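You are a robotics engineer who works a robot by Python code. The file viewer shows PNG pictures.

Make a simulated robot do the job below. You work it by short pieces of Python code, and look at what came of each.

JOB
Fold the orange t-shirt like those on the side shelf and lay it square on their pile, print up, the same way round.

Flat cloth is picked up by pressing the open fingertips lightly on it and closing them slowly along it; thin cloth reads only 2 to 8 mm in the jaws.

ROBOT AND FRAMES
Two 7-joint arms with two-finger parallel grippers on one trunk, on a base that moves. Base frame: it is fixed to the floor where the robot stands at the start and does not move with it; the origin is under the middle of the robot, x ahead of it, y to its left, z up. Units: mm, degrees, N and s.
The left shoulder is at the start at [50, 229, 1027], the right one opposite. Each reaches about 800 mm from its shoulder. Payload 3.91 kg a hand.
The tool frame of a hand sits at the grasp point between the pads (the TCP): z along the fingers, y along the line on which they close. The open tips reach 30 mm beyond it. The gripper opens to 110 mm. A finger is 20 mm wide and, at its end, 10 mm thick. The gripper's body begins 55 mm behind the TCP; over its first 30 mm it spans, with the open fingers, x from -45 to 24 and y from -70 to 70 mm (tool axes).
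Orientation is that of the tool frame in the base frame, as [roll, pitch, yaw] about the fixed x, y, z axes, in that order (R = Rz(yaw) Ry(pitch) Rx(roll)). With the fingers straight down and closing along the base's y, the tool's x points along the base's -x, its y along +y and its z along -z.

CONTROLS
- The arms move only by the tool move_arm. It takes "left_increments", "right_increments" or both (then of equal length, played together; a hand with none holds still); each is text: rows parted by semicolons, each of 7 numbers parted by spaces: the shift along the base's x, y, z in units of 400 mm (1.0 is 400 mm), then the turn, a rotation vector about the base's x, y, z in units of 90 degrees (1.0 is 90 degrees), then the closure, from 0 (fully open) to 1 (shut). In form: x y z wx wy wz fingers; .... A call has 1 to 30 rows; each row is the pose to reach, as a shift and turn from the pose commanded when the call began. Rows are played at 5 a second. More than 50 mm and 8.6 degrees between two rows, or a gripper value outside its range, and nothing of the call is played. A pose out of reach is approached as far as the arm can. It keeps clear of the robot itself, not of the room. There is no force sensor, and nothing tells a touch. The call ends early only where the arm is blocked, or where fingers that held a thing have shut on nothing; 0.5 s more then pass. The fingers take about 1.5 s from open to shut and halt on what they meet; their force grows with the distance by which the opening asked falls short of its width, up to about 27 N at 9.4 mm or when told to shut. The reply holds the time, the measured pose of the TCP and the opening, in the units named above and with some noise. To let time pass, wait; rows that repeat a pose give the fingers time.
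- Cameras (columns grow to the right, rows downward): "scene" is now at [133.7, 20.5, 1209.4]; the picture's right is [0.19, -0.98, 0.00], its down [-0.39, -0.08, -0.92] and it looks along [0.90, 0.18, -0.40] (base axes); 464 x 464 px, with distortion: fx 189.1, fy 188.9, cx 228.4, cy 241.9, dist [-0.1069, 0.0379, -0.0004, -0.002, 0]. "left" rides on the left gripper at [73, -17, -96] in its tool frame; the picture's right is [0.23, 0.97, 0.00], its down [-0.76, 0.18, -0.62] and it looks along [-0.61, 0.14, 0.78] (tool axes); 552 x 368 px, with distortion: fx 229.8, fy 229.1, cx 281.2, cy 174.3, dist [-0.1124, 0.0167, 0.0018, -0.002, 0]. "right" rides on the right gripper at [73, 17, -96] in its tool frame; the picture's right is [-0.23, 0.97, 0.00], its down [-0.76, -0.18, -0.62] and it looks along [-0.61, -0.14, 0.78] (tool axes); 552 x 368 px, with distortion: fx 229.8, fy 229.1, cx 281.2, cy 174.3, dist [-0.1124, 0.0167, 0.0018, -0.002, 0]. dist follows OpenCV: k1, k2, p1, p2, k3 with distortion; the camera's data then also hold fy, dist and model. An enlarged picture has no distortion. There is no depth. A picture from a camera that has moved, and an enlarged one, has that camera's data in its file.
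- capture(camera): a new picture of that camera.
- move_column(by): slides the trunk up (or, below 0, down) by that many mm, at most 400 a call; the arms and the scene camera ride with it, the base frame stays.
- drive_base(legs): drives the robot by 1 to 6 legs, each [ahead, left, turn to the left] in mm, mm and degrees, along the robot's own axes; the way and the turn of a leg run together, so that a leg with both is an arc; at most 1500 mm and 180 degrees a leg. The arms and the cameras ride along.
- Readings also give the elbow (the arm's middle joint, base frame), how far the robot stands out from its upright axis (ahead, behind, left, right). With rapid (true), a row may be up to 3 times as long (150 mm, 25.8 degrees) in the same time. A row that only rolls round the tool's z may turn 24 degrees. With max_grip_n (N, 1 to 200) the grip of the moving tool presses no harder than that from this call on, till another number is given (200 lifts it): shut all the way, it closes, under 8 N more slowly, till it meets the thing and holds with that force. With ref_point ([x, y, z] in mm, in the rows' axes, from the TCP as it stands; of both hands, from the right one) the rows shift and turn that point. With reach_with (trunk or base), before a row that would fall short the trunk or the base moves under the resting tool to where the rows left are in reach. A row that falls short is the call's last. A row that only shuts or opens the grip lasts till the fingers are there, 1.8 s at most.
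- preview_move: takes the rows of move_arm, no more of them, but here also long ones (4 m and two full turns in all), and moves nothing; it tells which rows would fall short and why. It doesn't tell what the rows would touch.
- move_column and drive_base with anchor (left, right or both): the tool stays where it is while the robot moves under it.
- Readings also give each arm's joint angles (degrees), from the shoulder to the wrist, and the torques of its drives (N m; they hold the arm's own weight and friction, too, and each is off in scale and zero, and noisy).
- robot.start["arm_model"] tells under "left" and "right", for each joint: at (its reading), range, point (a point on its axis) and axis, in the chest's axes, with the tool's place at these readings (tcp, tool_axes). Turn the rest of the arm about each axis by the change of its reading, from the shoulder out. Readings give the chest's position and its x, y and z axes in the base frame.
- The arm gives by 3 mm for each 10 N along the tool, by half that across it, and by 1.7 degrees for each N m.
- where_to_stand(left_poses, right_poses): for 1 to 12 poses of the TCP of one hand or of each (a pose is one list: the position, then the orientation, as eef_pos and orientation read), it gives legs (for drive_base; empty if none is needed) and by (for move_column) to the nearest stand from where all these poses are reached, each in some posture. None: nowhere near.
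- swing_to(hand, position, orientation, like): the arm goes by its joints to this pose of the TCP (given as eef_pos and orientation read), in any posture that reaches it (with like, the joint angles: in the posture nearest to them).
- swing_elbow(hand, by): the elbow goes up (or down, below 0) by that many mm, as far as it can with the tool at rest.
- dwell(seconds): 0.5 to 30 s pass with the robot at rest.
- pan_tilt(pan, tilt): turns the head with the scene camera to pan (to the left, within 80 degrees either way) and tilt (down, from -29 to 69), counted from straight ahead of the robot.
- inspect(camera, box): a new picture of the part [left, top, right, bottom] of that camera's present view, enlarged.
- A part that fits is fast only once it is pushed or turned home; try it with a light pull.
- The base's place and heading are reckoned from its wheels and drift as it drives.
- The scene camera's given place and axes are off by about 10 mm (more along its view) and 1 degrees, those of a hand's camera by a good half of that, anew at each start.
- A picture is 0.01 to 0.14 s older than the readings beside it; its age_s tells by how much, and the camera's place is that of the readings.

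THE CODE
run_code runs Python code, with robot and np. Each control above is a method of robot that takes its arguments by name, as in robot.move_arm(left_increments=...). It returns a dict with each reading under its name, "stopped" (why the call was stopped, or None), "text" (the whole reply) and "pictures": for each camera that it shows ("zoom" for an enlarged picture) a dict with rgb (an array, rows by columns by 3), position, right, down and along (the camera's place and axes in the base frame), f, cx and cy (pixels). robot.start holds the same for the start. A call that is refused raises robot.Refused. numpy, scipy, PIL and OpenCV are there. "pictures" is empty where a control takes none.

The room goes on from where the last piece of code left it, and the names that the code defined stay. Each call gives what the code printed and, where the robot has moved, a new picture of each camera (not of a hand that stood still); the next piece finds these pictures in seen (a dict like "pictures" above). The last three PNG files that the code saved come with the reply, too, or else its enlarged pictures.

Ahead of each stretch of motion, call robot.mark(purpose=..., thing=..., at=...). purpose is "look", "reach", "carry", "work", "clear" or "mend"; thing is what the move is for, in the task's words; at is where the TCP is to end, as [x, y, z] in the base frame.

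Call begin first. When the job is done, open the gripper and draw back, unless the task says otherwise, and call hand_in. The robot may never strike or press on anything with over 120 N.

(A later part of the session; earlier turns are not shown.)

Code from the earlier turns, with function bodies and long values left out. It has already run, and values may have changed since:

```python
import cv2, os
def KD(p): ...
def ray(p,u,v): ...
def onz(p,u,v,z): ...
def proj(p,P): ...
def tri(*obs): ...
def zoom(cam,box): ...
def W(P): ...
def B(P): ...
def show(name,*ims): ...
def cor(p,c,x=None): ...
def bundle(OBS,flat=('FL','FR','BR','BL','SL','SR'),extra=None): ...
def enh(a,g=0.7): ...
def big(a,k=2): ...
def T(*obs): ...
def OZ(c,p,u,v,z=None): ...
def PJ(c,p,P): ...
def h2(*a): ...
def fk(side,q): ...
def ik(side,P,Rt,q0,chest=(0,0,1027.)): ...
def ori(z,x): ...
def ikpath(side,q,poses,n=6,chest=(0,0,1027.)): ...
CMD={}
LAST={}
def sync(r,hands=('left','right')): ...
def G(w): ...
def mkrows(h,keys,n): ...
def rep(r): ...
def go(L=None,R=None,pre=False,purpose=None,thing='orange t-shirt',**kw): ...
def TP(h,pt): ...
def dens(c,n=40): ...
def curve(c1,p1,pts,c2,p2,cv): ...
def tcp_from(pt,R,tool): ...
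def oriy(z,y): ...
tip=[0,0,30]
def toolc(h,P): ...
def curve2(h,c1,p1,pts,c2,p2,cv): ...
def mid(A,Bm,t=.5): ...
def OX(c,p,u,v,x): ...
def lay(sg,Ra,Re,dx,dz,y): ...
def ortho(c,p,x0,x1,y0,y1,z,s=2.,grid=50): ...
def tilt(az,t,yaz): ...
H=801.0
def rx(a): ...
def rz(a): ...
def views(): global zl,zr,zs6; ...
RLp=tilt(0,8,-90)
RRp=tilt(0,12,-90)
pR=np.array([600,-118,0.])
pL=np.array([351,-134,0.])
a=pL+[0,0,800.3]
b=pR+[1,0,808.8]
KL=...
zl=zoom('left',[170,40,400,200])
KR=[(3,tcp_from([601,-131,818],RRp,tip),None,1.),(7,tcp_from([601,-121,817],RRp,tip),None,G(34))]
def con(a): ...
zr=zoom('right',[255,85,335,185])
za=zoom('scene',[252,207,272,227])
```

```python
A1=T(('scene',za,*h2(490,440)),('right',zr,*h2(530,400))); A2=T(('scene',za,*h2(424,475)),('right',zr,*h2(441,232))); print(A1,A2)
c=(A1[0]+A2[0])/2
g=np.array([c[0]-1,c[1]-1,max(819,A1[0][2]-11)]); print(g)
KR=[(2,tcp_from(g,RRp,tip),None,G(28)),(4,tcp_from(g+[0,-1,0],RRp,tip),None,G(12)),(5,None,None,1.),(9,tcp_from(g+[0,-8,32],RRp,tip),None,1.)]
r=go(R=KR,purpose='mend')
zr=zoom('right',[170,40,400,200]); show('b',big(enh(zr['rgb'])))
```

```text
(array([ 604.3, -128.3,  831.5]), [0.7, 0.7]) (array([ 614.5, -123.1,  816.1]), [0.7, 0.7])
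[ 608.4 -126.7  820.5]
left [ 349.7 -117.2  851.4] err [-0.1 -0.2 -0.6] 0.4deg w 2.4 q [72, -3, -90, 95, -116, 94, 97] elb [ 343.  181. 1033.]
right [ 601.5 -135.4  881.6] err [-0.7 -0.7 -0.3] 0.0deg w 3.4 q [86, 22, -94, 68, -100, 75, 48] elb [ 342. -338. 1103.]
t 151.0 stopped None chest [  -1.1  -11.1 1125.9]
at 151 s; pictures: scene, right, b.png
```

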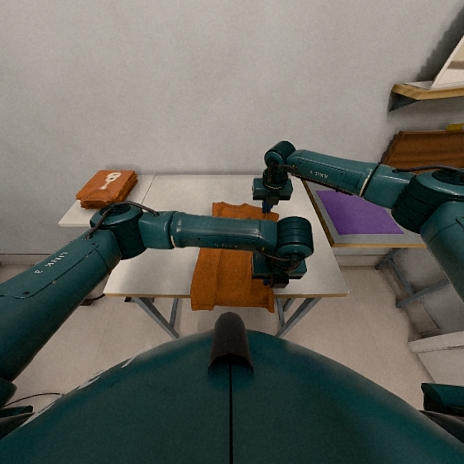

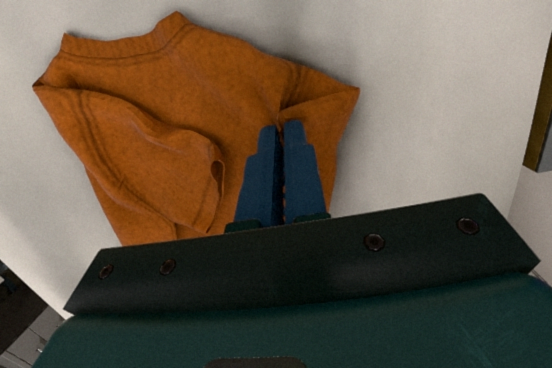

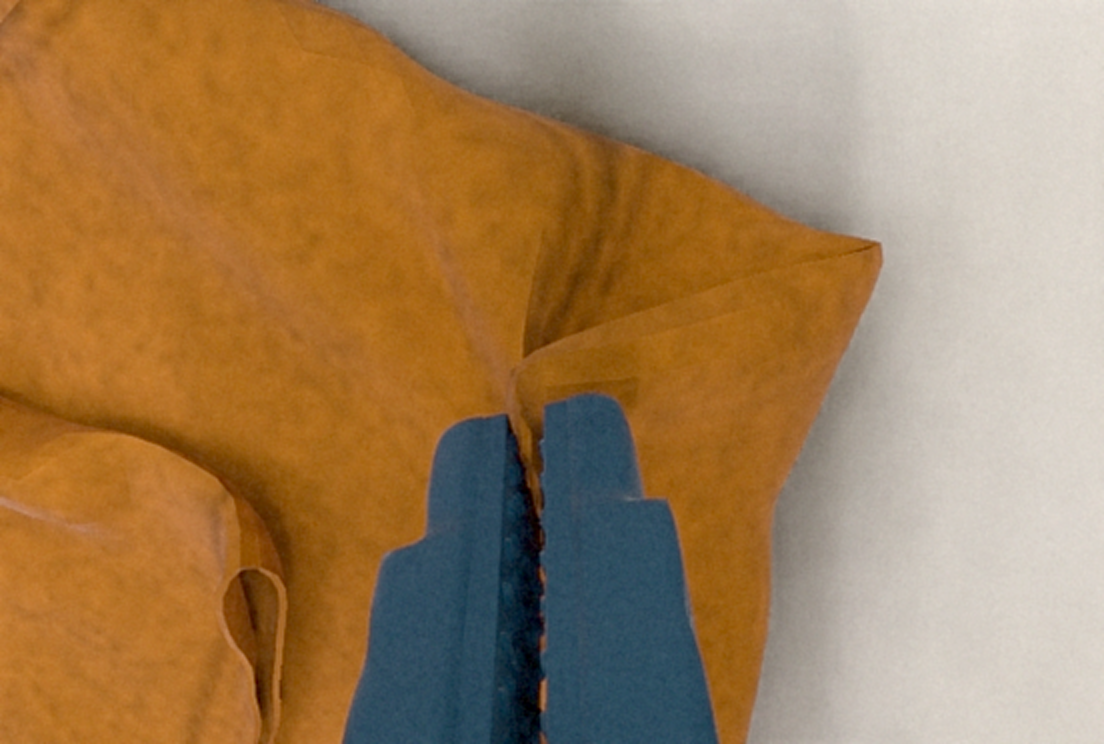

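```python
zr=zoom('right',[235,70,335,170]); za=zoom('scene',[250,195,284,229])
show('b',big(con(zr['rgb']))); show('a',big(enh(za['rgb'])))
```

```text
at 151 s; pictures: b.png, a.png
```

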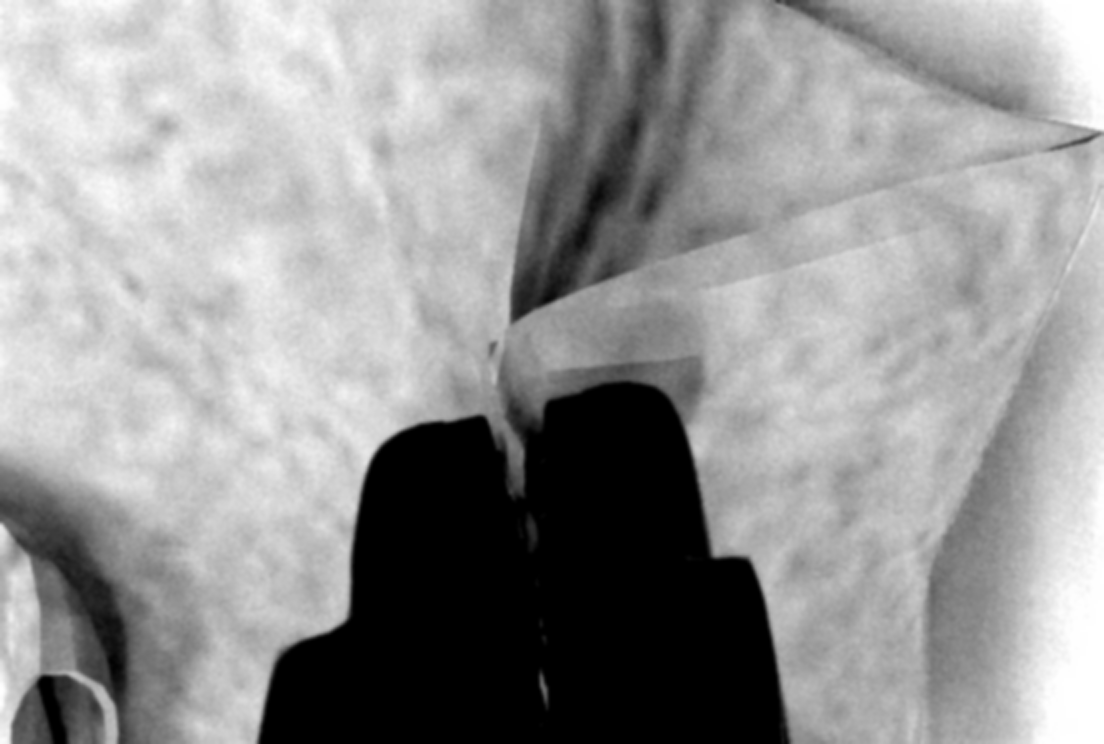

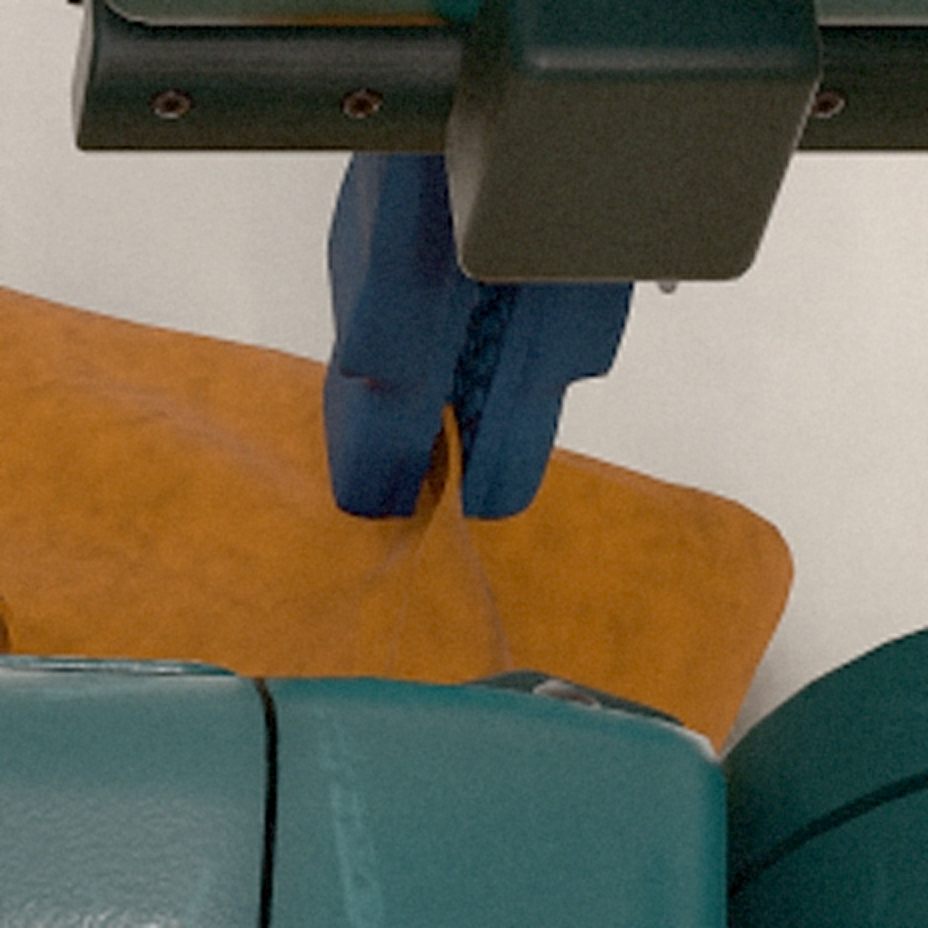

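```python
p=g+[0,-8,32]
r=go(R=[(2,tcp_from(p+[1,0,1],RRp,tip),None,1.),(9,tcp_from(p+[20,-6,16],RRp,tip),None,1.)],purpose='mend',max_grip_n=1.5)
zr=zoom('right',[170,40,400,200]); za=zoom('scene',[245,185,289,229])
show('b',big(enh(zr['rgb']))); show('a',big(enh(za['rgb'])))
```

```text
left [ 349.9 -117.3  851.4] err [ 0.1 -0.3 -0.6] 0.4deg w 2.4 q [72, -3, -90, 95, -116, 94, 97] elb [ 343.  181. 1033.]
right [ 622.2 -141.3  898. ] err [ 0.  -0.6  0.1] 0.1deg w 3.4 q [87, 20, -93, 61, -98, 76, 43] elb [ 347. -326. 1110.]
t 153.4 stopped None chest [  -1.   -11.  1125.9]
at 153 s; pictures: scene, right, b.png, a.png
```

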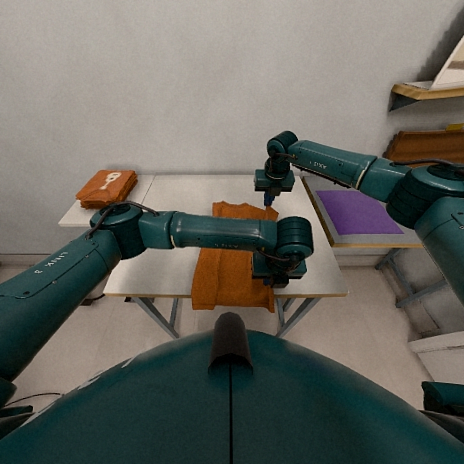

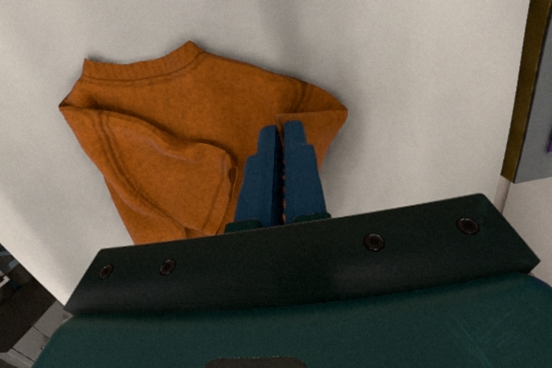

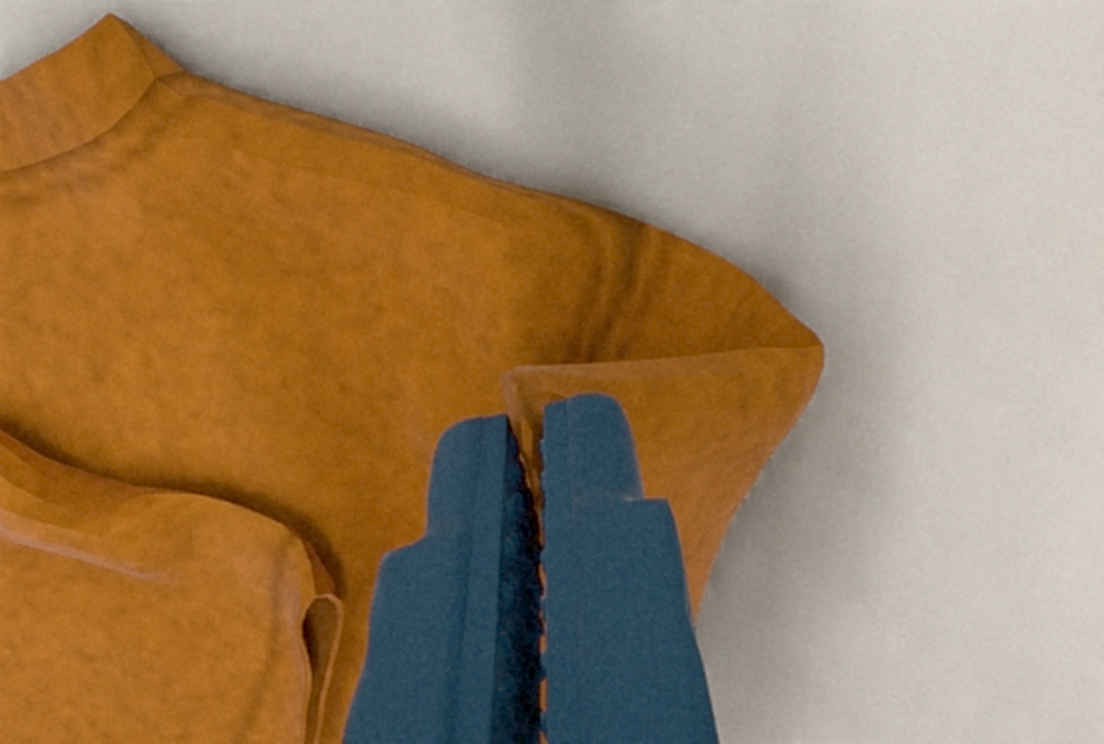

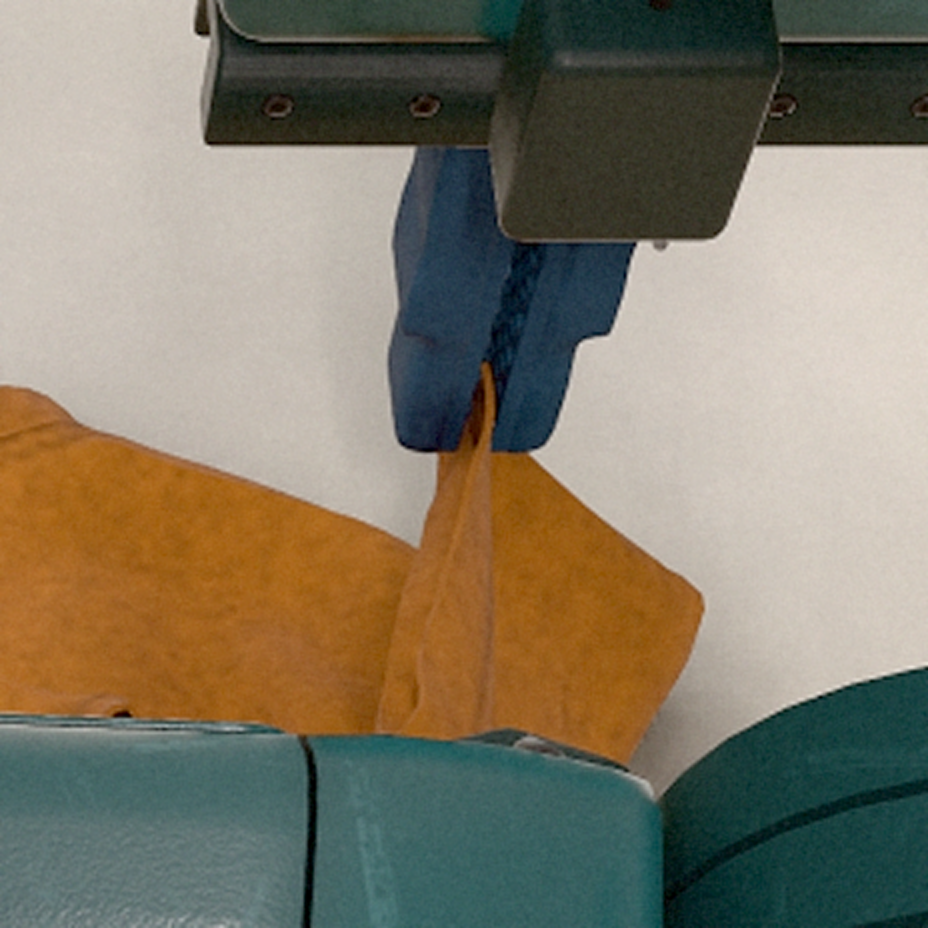

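```python
zs6=zoom('scene',[160,175,320,335]); zr2=zoom('right',[40,20,400,260]); zl=zoom('left',[0,0,380,250])
show('a',ortho('scene',zs6,250,760,-200,140,H+7),ortho('right',zr2,480,760,-200,140,H+7),ortho('left',zl,250,480,-170,120,H+4))
```

```text
at 153 s; pictures: a.png
```

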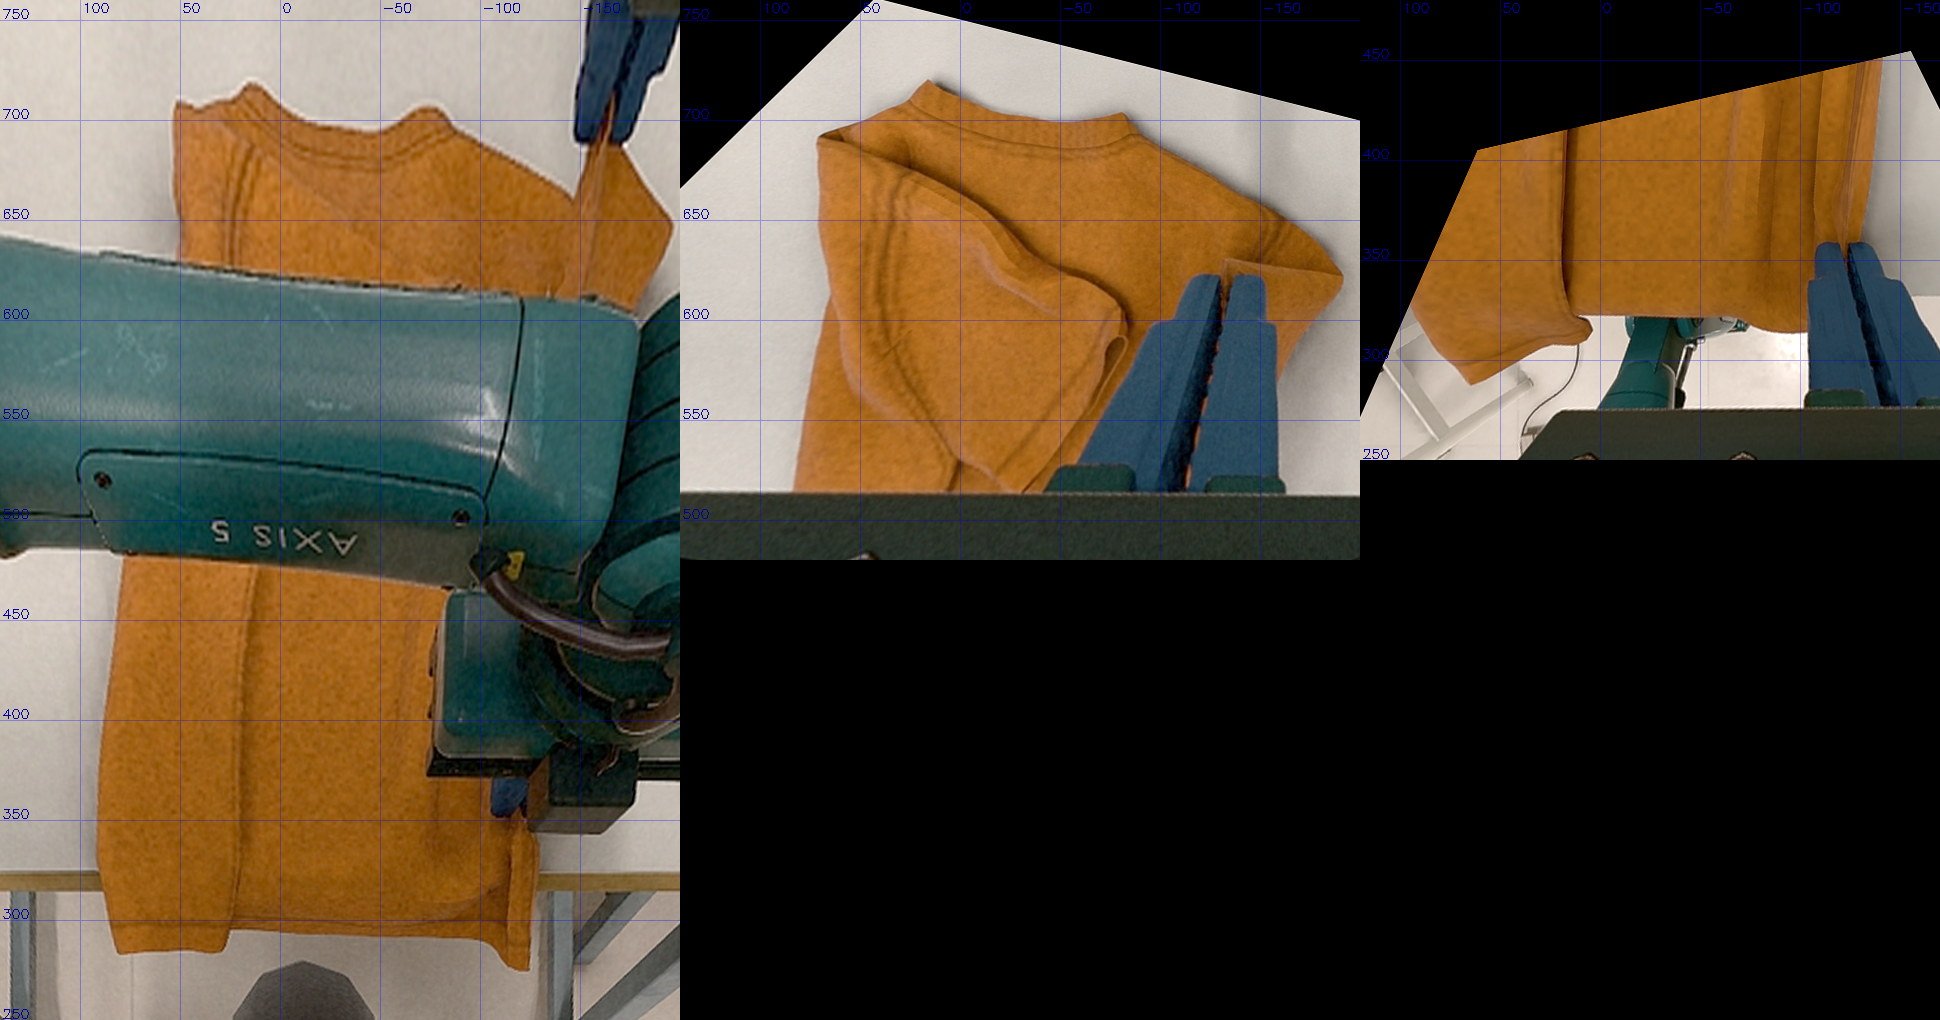

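```python
RRq=tilt(0,15,-80); RLq=tilt(0,8,-96)
KR=[(5,tcp_from([612,-135,915],RRp,tip),RRp,1.),(9,tcp_from([610,-85,925],RRp,tip),RRp,1.),(14,tcp_from([614,-8,888],RRq,tip),RRq,1.),(20,tcp_from([617,38,828],RRq,tip),RRq,1.)]
KL=[(5,tcp_from([354,-105,834],RLp,tip),RLp,1.),(9,tcp_from([356,-82,840],RLq,tip),RLq,1.),(14,tcp_from([359,-56,834],RLq,tip),RLq,1.),(20,tcp_from([361,-42,817],RLq,tip),RLq,1.)]
r=go(L=KL,R=KR,pre=True)
if 'every row' in r['text']:
    r=go(L=KL,R=KR,purpose='work',max_grip_n=200)
    zs6=zoom('scene',[160,175,320,335]); zr2=zoom('right',[150,20,510,260]); zl=zoom('left',[60,0,440,250])
    show('a',ortho('scene',zs6,250,760,-170,130,H+7),ortho('right',zr2,480,760,-170,130,H+9),ortho('left',zl,250,480,-170,120,H+6))
```

```text
left max step (7, np.float64(2.0))
right max step (19, np.float64(3.0))
every row is in reach
left [356.7 -42.5 846.8] err [-0.1 -0.5  0.1] 0.3deg w 2.4 q [73, 11, -91, 108, -116, 92, 90] elb [ 343.  258. 1034.]
right [609.3  37.  855.9] err [ 0.1 -1.  -1.1] 0.1deg w 2.4 q [82, -9, -96, 39, -103, 72, 41] elb [ 348. -171. 1085.]
t 157.8 stopped None chest [  -0.9  -11.  1125.9]
at 158 s; pictures: scene, right, left, a.png
```

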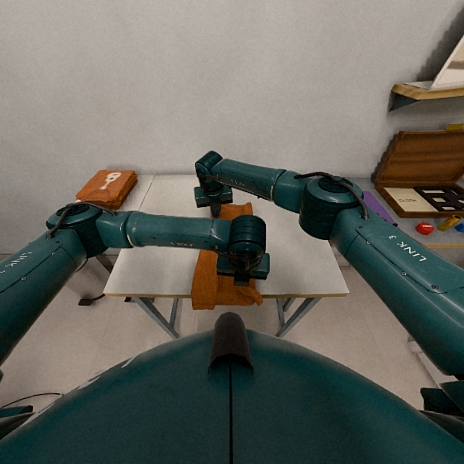

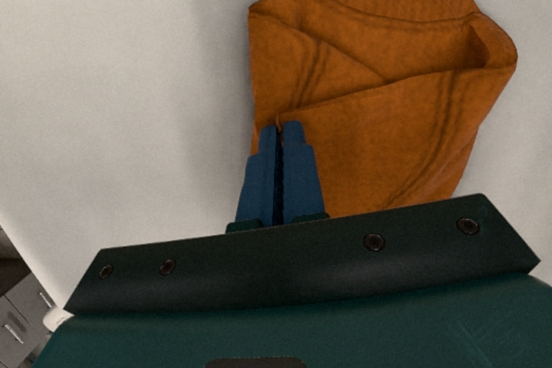

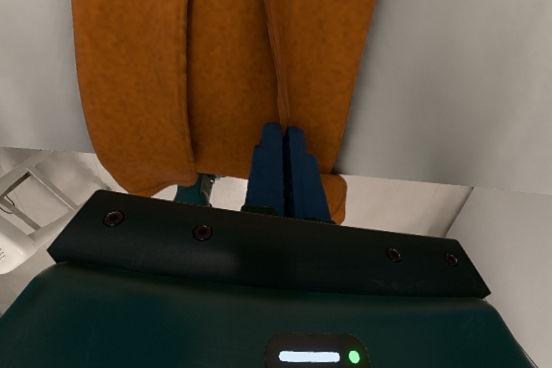

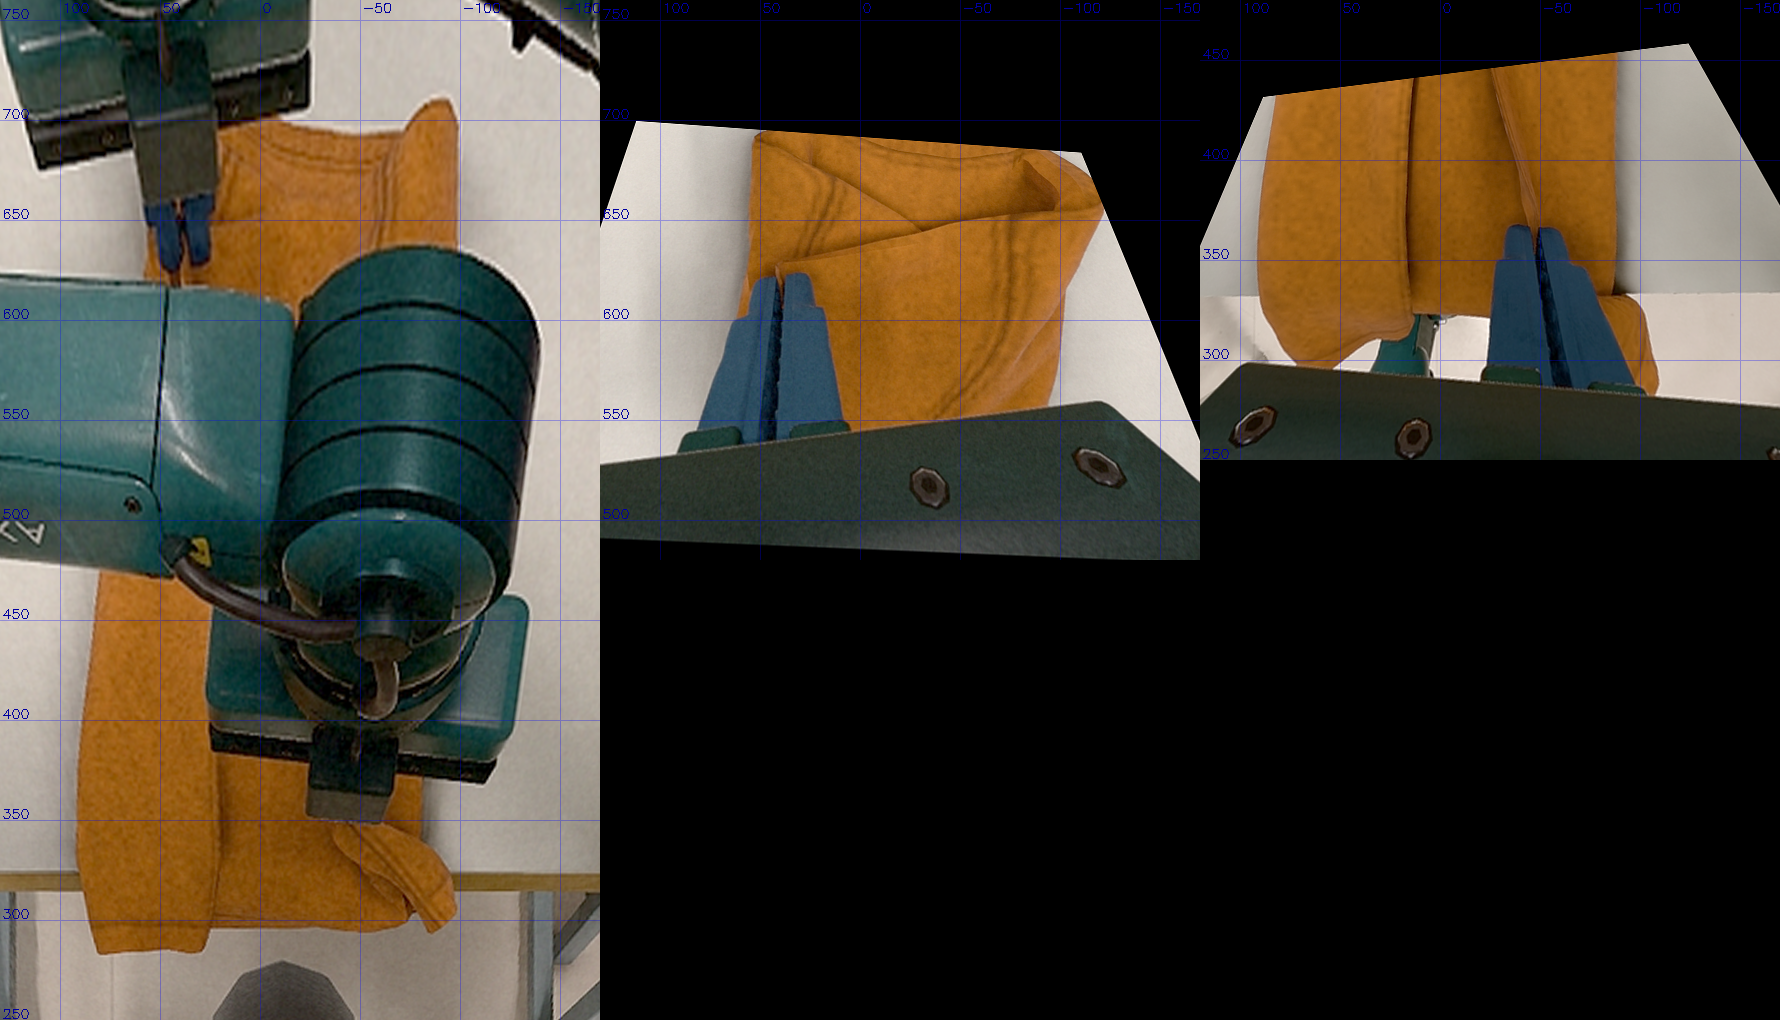

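```python
RLr=rz(-22)@rx(-42)@tilt(0,8,-90)
KL=[(8,tcp_from([358,-40,817],RLr,tip),RLr,1.)]
print((KL[0][1]+RLr@[0,70,-55])[2],(KL[0][1]+RLr@[0,-70,-55])[2])
r=go(L=KL,pre=True)
if 'every row' in r['text']:
    r=go(L=KL,purpose='work')
    zs6=zoom('scene',[160,175,320,335]); zl=zoom('left',[150,40,430,230])
    show('a',ortho('scene',zs6,250,760,-170,130,H+7)); show('b',big(enh(zl['rgb'])))
```

```text
926.3917126903873 832.7134278001471
left max step (4, np.float64(7.4))
every row is in reach
left [362.4 -21.1 839.5] err [ 0.9 -1.1  0.4] 0.3deg w 2.4 q [56, 36, -77, 110, -94, 55, 44] elb [269. 383. 981.]
right [609.3  36.8 856.2] err [ 0.1 -1.2 -0.8] 0.2deg w 2.4 q [83, -9, -96, 39, -103, 72, 41] elb [ 349. -172. 1085.]
t 160.1 stopped None chest [  -1.   -11.1 1125.9]
at 160 s; pictures: scene, left, a.png, b.png
```

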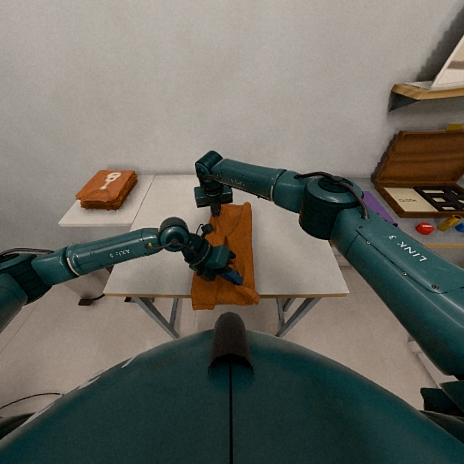

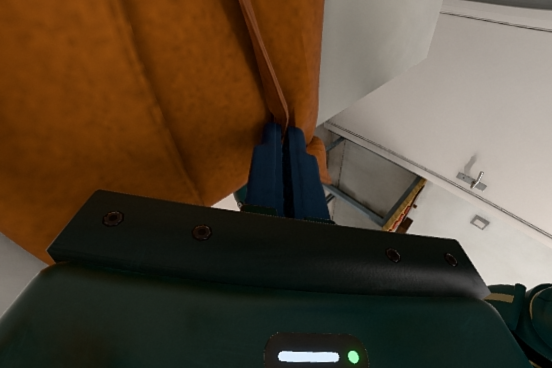

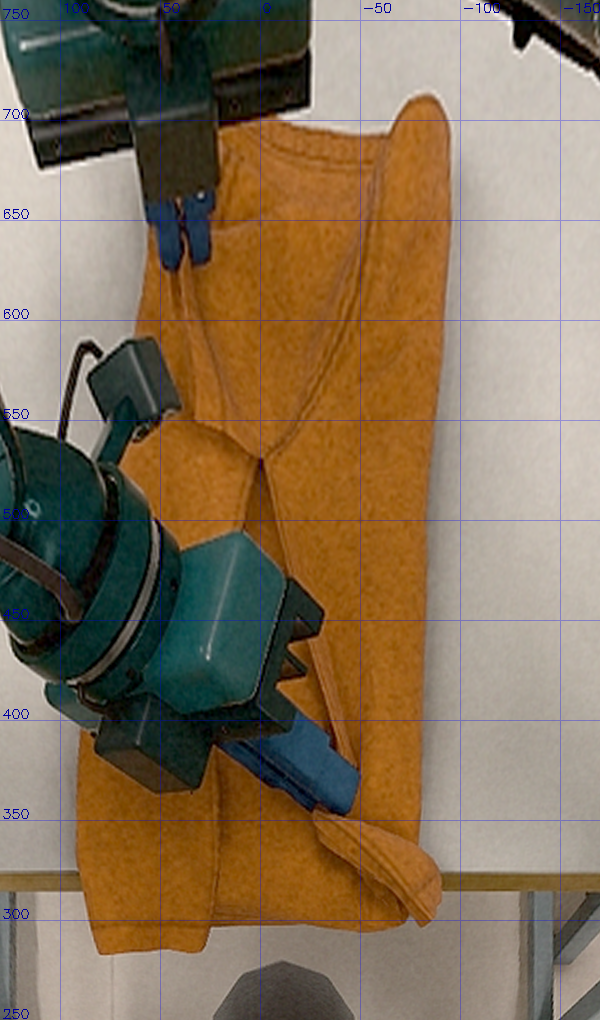

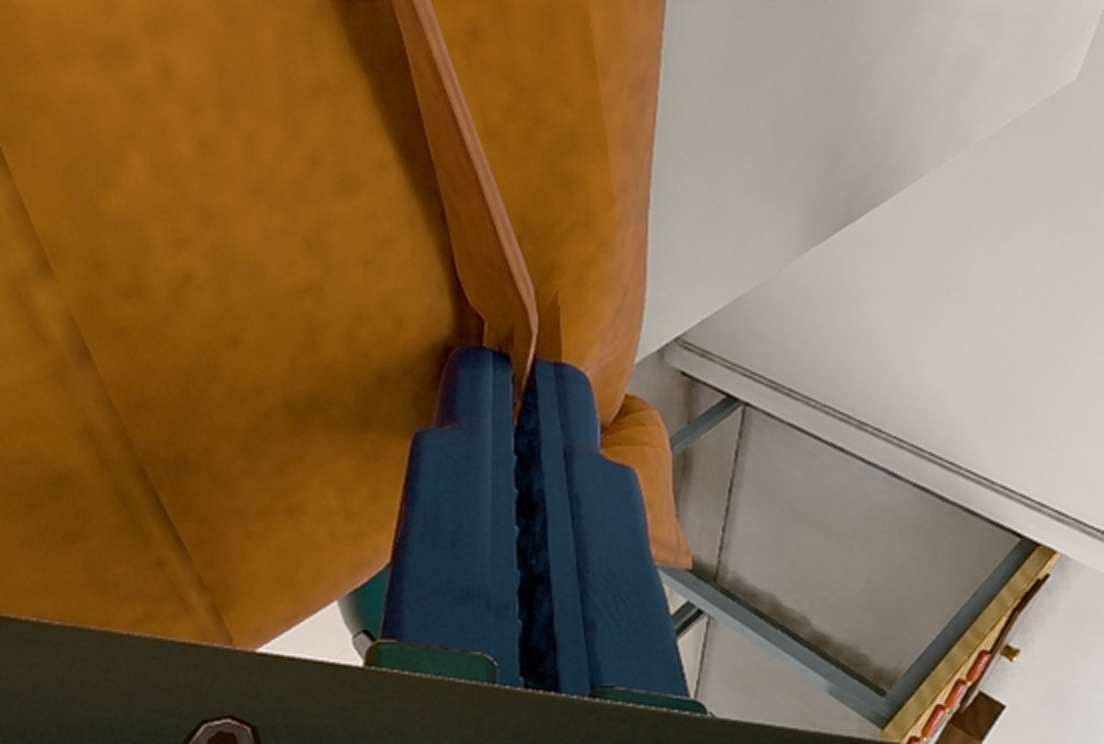

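```python
KR=[(4,tcp_from([610,-35,890],RRq,tip),RRq,1.),(9,tcp_from([602,-122,922],RRp,tip),RRp,1.),(14,tcp_from([605,-48,888],RRq,tip),RRq,1.),(19,tcp_from([607,14,828],RRq,tip),RRq,1.)]
r=go(R=KR,purpose='mend')
zs6=zoom('scene',[160,175,320,335]); zr2=zoom('right',[150,0,510,240])
show('a',ortho('scene',zs6,250,760,-170,130,H+7),ortho('right',zr2,480,760,-170,130,H+9))
za=zoom('scene',[215,275,275,335]); show('b',big(enh(za['rgb'])))
```

```text
left [361.6 -20.8 839.2] err [ 0.  -0.8  0.1] 0.2deg w 2.4 q [56, 36, -77, 110, -94, 55, 44] elb [269. 383. 981.]
right [599.3  13.8 856.5] err [ 0.1 -0.2 -0.5] 0.2deg w 2.4 q [84, -2, -97, 51, -103, 72, 46] elb [ 355. -211. 1089.]
t 164.4 stopped None chest [  -1.   -11.1 1126. ]
at 165 s; pictures: scene, right, a.png, b.png
```

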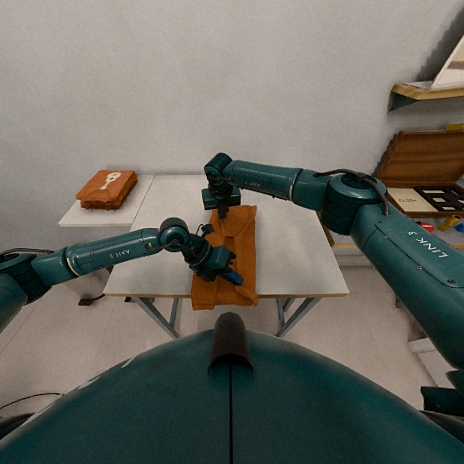

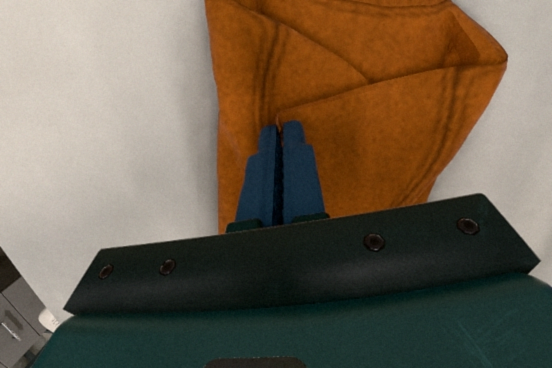

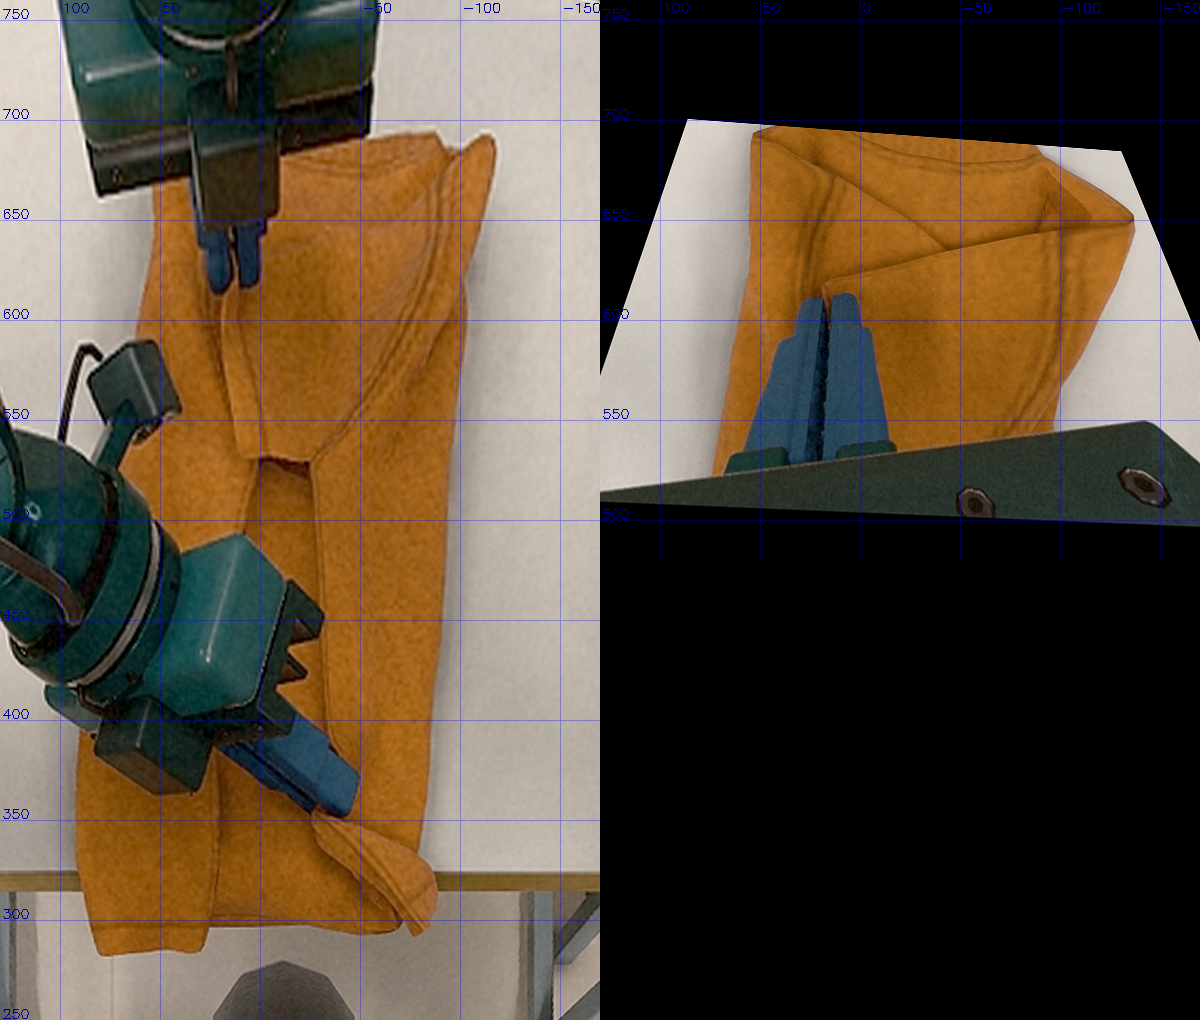

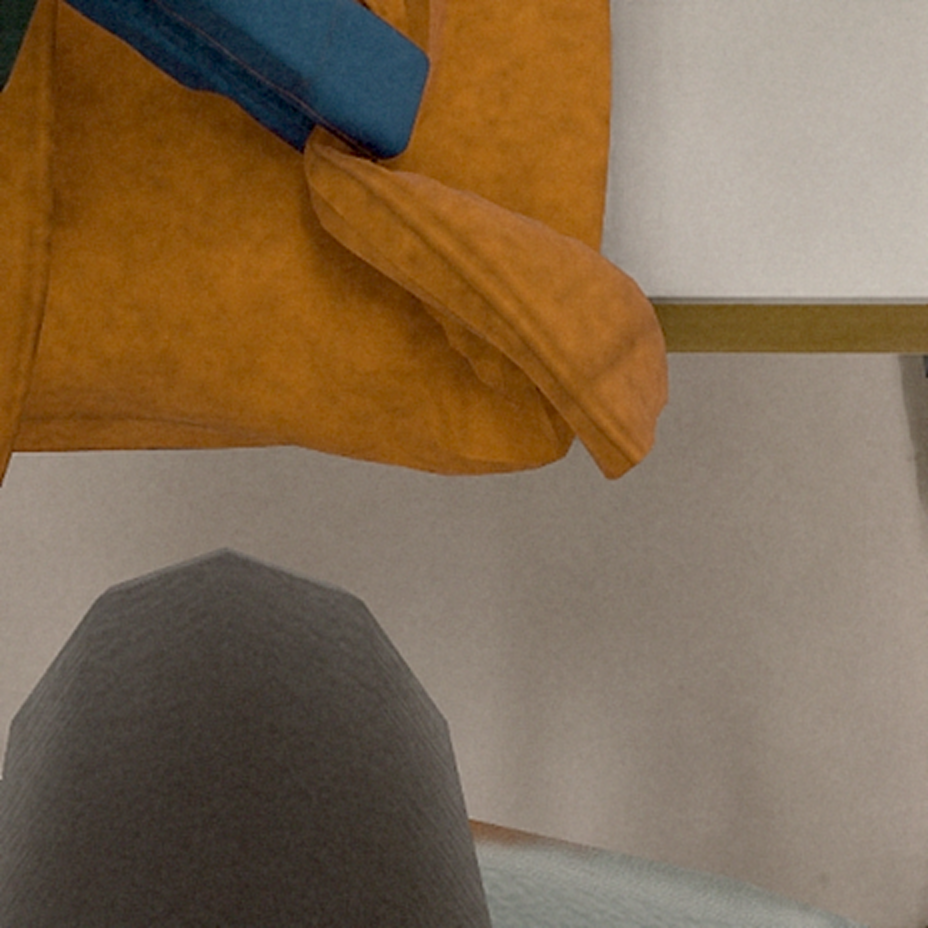

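```python
CH=(-1,-11,1126.)
def side(sg,fwd,t,roll):
    # sg=+1 left hand (points to -y); fwd = yaw towards +x; t = tilt from vertical; roll: x_t from +x over the top to -x
    az=np.radians(-sg*(90-fwd)); t=np.radians(t)
    z=np.array([np.cos(az)*np.sin(t),np.sin(az)*np.sin(t),-np.cos(t)])
    e1=np.array([-np.sin(az),np.cos(az),0])*sg; e2=np.cross(z,e1); e2*=np.sign(e2[2])
    return ori(z,e1*np.cos(np.radians(roll))+e2*np.sin(np.radians(roll)))
for h,sg in(('left',1),('right',-1)):
  for r0 in(0,180):
    print(h,r0)
    seq=[([660,sg*120,900],22,50,0),([665,sg*65,815],25,50,0),([700,sg*65,825],40,55,0),([620,sg*65,950],30,70,50),([520,sg*65,985],10,75,95),([420,sg*65,900],-5,62,135),([345,sg*65,830],-15,50,180)]
    ikpath(h,LAST[h+'_joint angles'],[(tcp_from(p,side(sg,f,t,ro+r0),tip),side(sg,f,t,ro+r0)) for p,f,t,ro in seq],n=10,chest=CH)
```

```text
left 0
left [651.4 141.3 919.3] [ 69.  31. -62.  56. -74.  61.  32.] 0.0 elbow [ 309.  362. 1035.]
left [655.3  85.8 834.3] [ 62.  22. -65.  50. -77.  50.  31.] 0.1 elbow [314. 319. 998.]
left [684.2  83.8 842.2] [ 62.  23. -67.  53. -83.  35.  47.] 0.2 elbow [311. 321. 995.]
left [605.9  89.4 960.3] [ 56.  39. -56.  84. -76.  37.  -4.] 0.0 elbow [263. 402. 995.]
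left [515.   93.5 992.8] [ 46.  43. -41.  94. -62.  56. -64.] 0.3 elbow [229. 419. 972.]
left [422.3  91.4 914.1] [  37.   46.  -42.  104.  -69.   67. -107.] 0.3 elbow [196. 432. 956.]
left [350.9  87.2 849.3] [  27.   44.  -40.  112.  -85.   76. -152.] 0.2 elbow [166. 425. 926.]
left 180
left [651.4 141.3 919.3] [  66.   30.  -57.   56.  -78.   64. -147.] 0.2 elbow [ 308.  357. 1025.]
left [655.3  85.8 834.3] [  59.   21.  -56.   50.  -85.   54. -148.] 0.2 elbow [309. 311. 985.]
left [684.2  83.8 842.2] [  58.   21.  -58.   53.  -91.   39. -132.] 0.2 elbow [306. 313. 980.]
left [605.9  89.4 960.3] [  47.   33.  -39.   85.  -90.   46. -170.] 34.8 elbow [255. 376. 955.]
left [515.   93.5 992.8] [  33.   21.  -11.   97.  -90.   78. -170.] 222.6 elbow [222. 328. 893.]
left [422.3  91.4 914.1] [  23.   27.  -15.  108.  -90.   87. -170.] 381.5 elbow [175. 355. 877.]
left [350.9  87.2 849.3] [  22.   42.  -35.  117.  -90.   75. -170.] 550.6 elbow [154. 416. 911.]
right 0
right [ 651.4 -141.3  919.3] [ 71.  30. -68.  57. -71.  57.  34.] 0.0 elbow [ 314. -379. 1044.]
right [655.3 -85.8 834.3] [ 65.  21. -70.  49. -73.  47.  32.] 0.2 elbow [ 320. -333. 1006.]
right [684.2 -83.8 842.2] [ 65.  21. -74.  53. -80.  32.  50.] 0.2 elbow [ 319. -335. 1005.]
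right [605.9 -89.4 960.3] [ 60.  38. -62.  85. -75.  32.  -1.] 0.0 elbow [ 273. -419. 1006.]
right [515.  -93.5 992.8] [ 49.  42. -46.  94. -62.  51. -63.] 0.3 elbow [ 238. -437.  978.]
right [422.3 -91.4 914.1] [  41.   45.  -47.  104.  -70.   63. -105.] 0.3 elbow [ 208. -449.  961.]
right [350.9 -87.2 849.3] [  31.   44.  -47.  112.  -86.   72. -149.] 0.2 elbow [ 183. -443.  933.]
right 180
right [ 651.4 -141.3  919.3] [  73.   31.  -73.   57.  -67.   56. -147.] 0.2 elbow [ 315. -382. 1052.]
right [655.3 -85.8 834.3] [  63.   20.  -67.   49.  -77.   49. -147.] 0.2 elbow [ 318. -330. 1000.]
right [684.2 -83.8 842.2] [  63.   21.  -70.   53.  -84.   33. -130.] 0.3 elbow [ 317. -332.  999.]
right [605.9 -89.4 960.3] [  50.   33.  -45.   85.  -90.   42. -170.] 25.3 elbow [ 264. -395.  964.]
right [515.  -93.5 992.8] [  34.   22.  -16.   98.  -90.   73. -170.] 216.6 elbow [ 226. -354.  897.]
right [422.3 -91.4 914.1] [  25.   29.  -22.  109.  -90.   81. -170.] 374.3 elbow [ 183. -383.  885.]
right [350.9 -87.2 849.3] [  27.   43.  -43.  118.  -90.   68. -170.] 541.5 elbow [ 170. -442.  923.]
at 165 s; pictures: none, as the robot has not moved
```

```python
P0=CMD['left'][0];R0=CMD['left'][1]; SLo=side(1,22,50,0)
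KL=[(3,P0+R0@[0,8,-3],None,G(22)),(6,P0+R0@[0,8,-42],None,G(26)),(12,[520,120,910],mid(R0,SLo,.6),G(40)),(18,tcp_from([660,100,850],SLo,tip),SLo,G(44))]
r=go(L=KL,pre=True)
if 'every row' in r['text']:
    r=go(L=KL,purpose='reach')
    zs6=zoom('scene',[160,175,320,335]); show('a',ortho('scene',zs6,250,760,-170,130,H+7))
    za=zoom('scene',[215,265,275,325]); show('b',big(enh(za['rgb'])))
    zl=zoom('left',[150,20,430,210]); show('c',big(enh(zl['rgb'])))
```

```text
left max step (42, np.float64(5.3))
every row is in reach
left [651.9 120.4 869.5] err [ 0.5 -0.9  0.2] 0.1deg w 43.8 q [65, 27, -62, 52, -75, 58, 28] elb [ 311.  342. 1013.]
right [599.1  13.6 856.6] err [-0.1 -0.4 -0.4] 0.2deg w 2.4 q [84, -2, -97, 51, -103, 72, 46] elb [ 356. -211. 1089.]
t 168.7 stopped None chest [  -1.1  -11.1 1126. ]
at 169 s; pictures: scene, left, a.png, b.png, c.png
```

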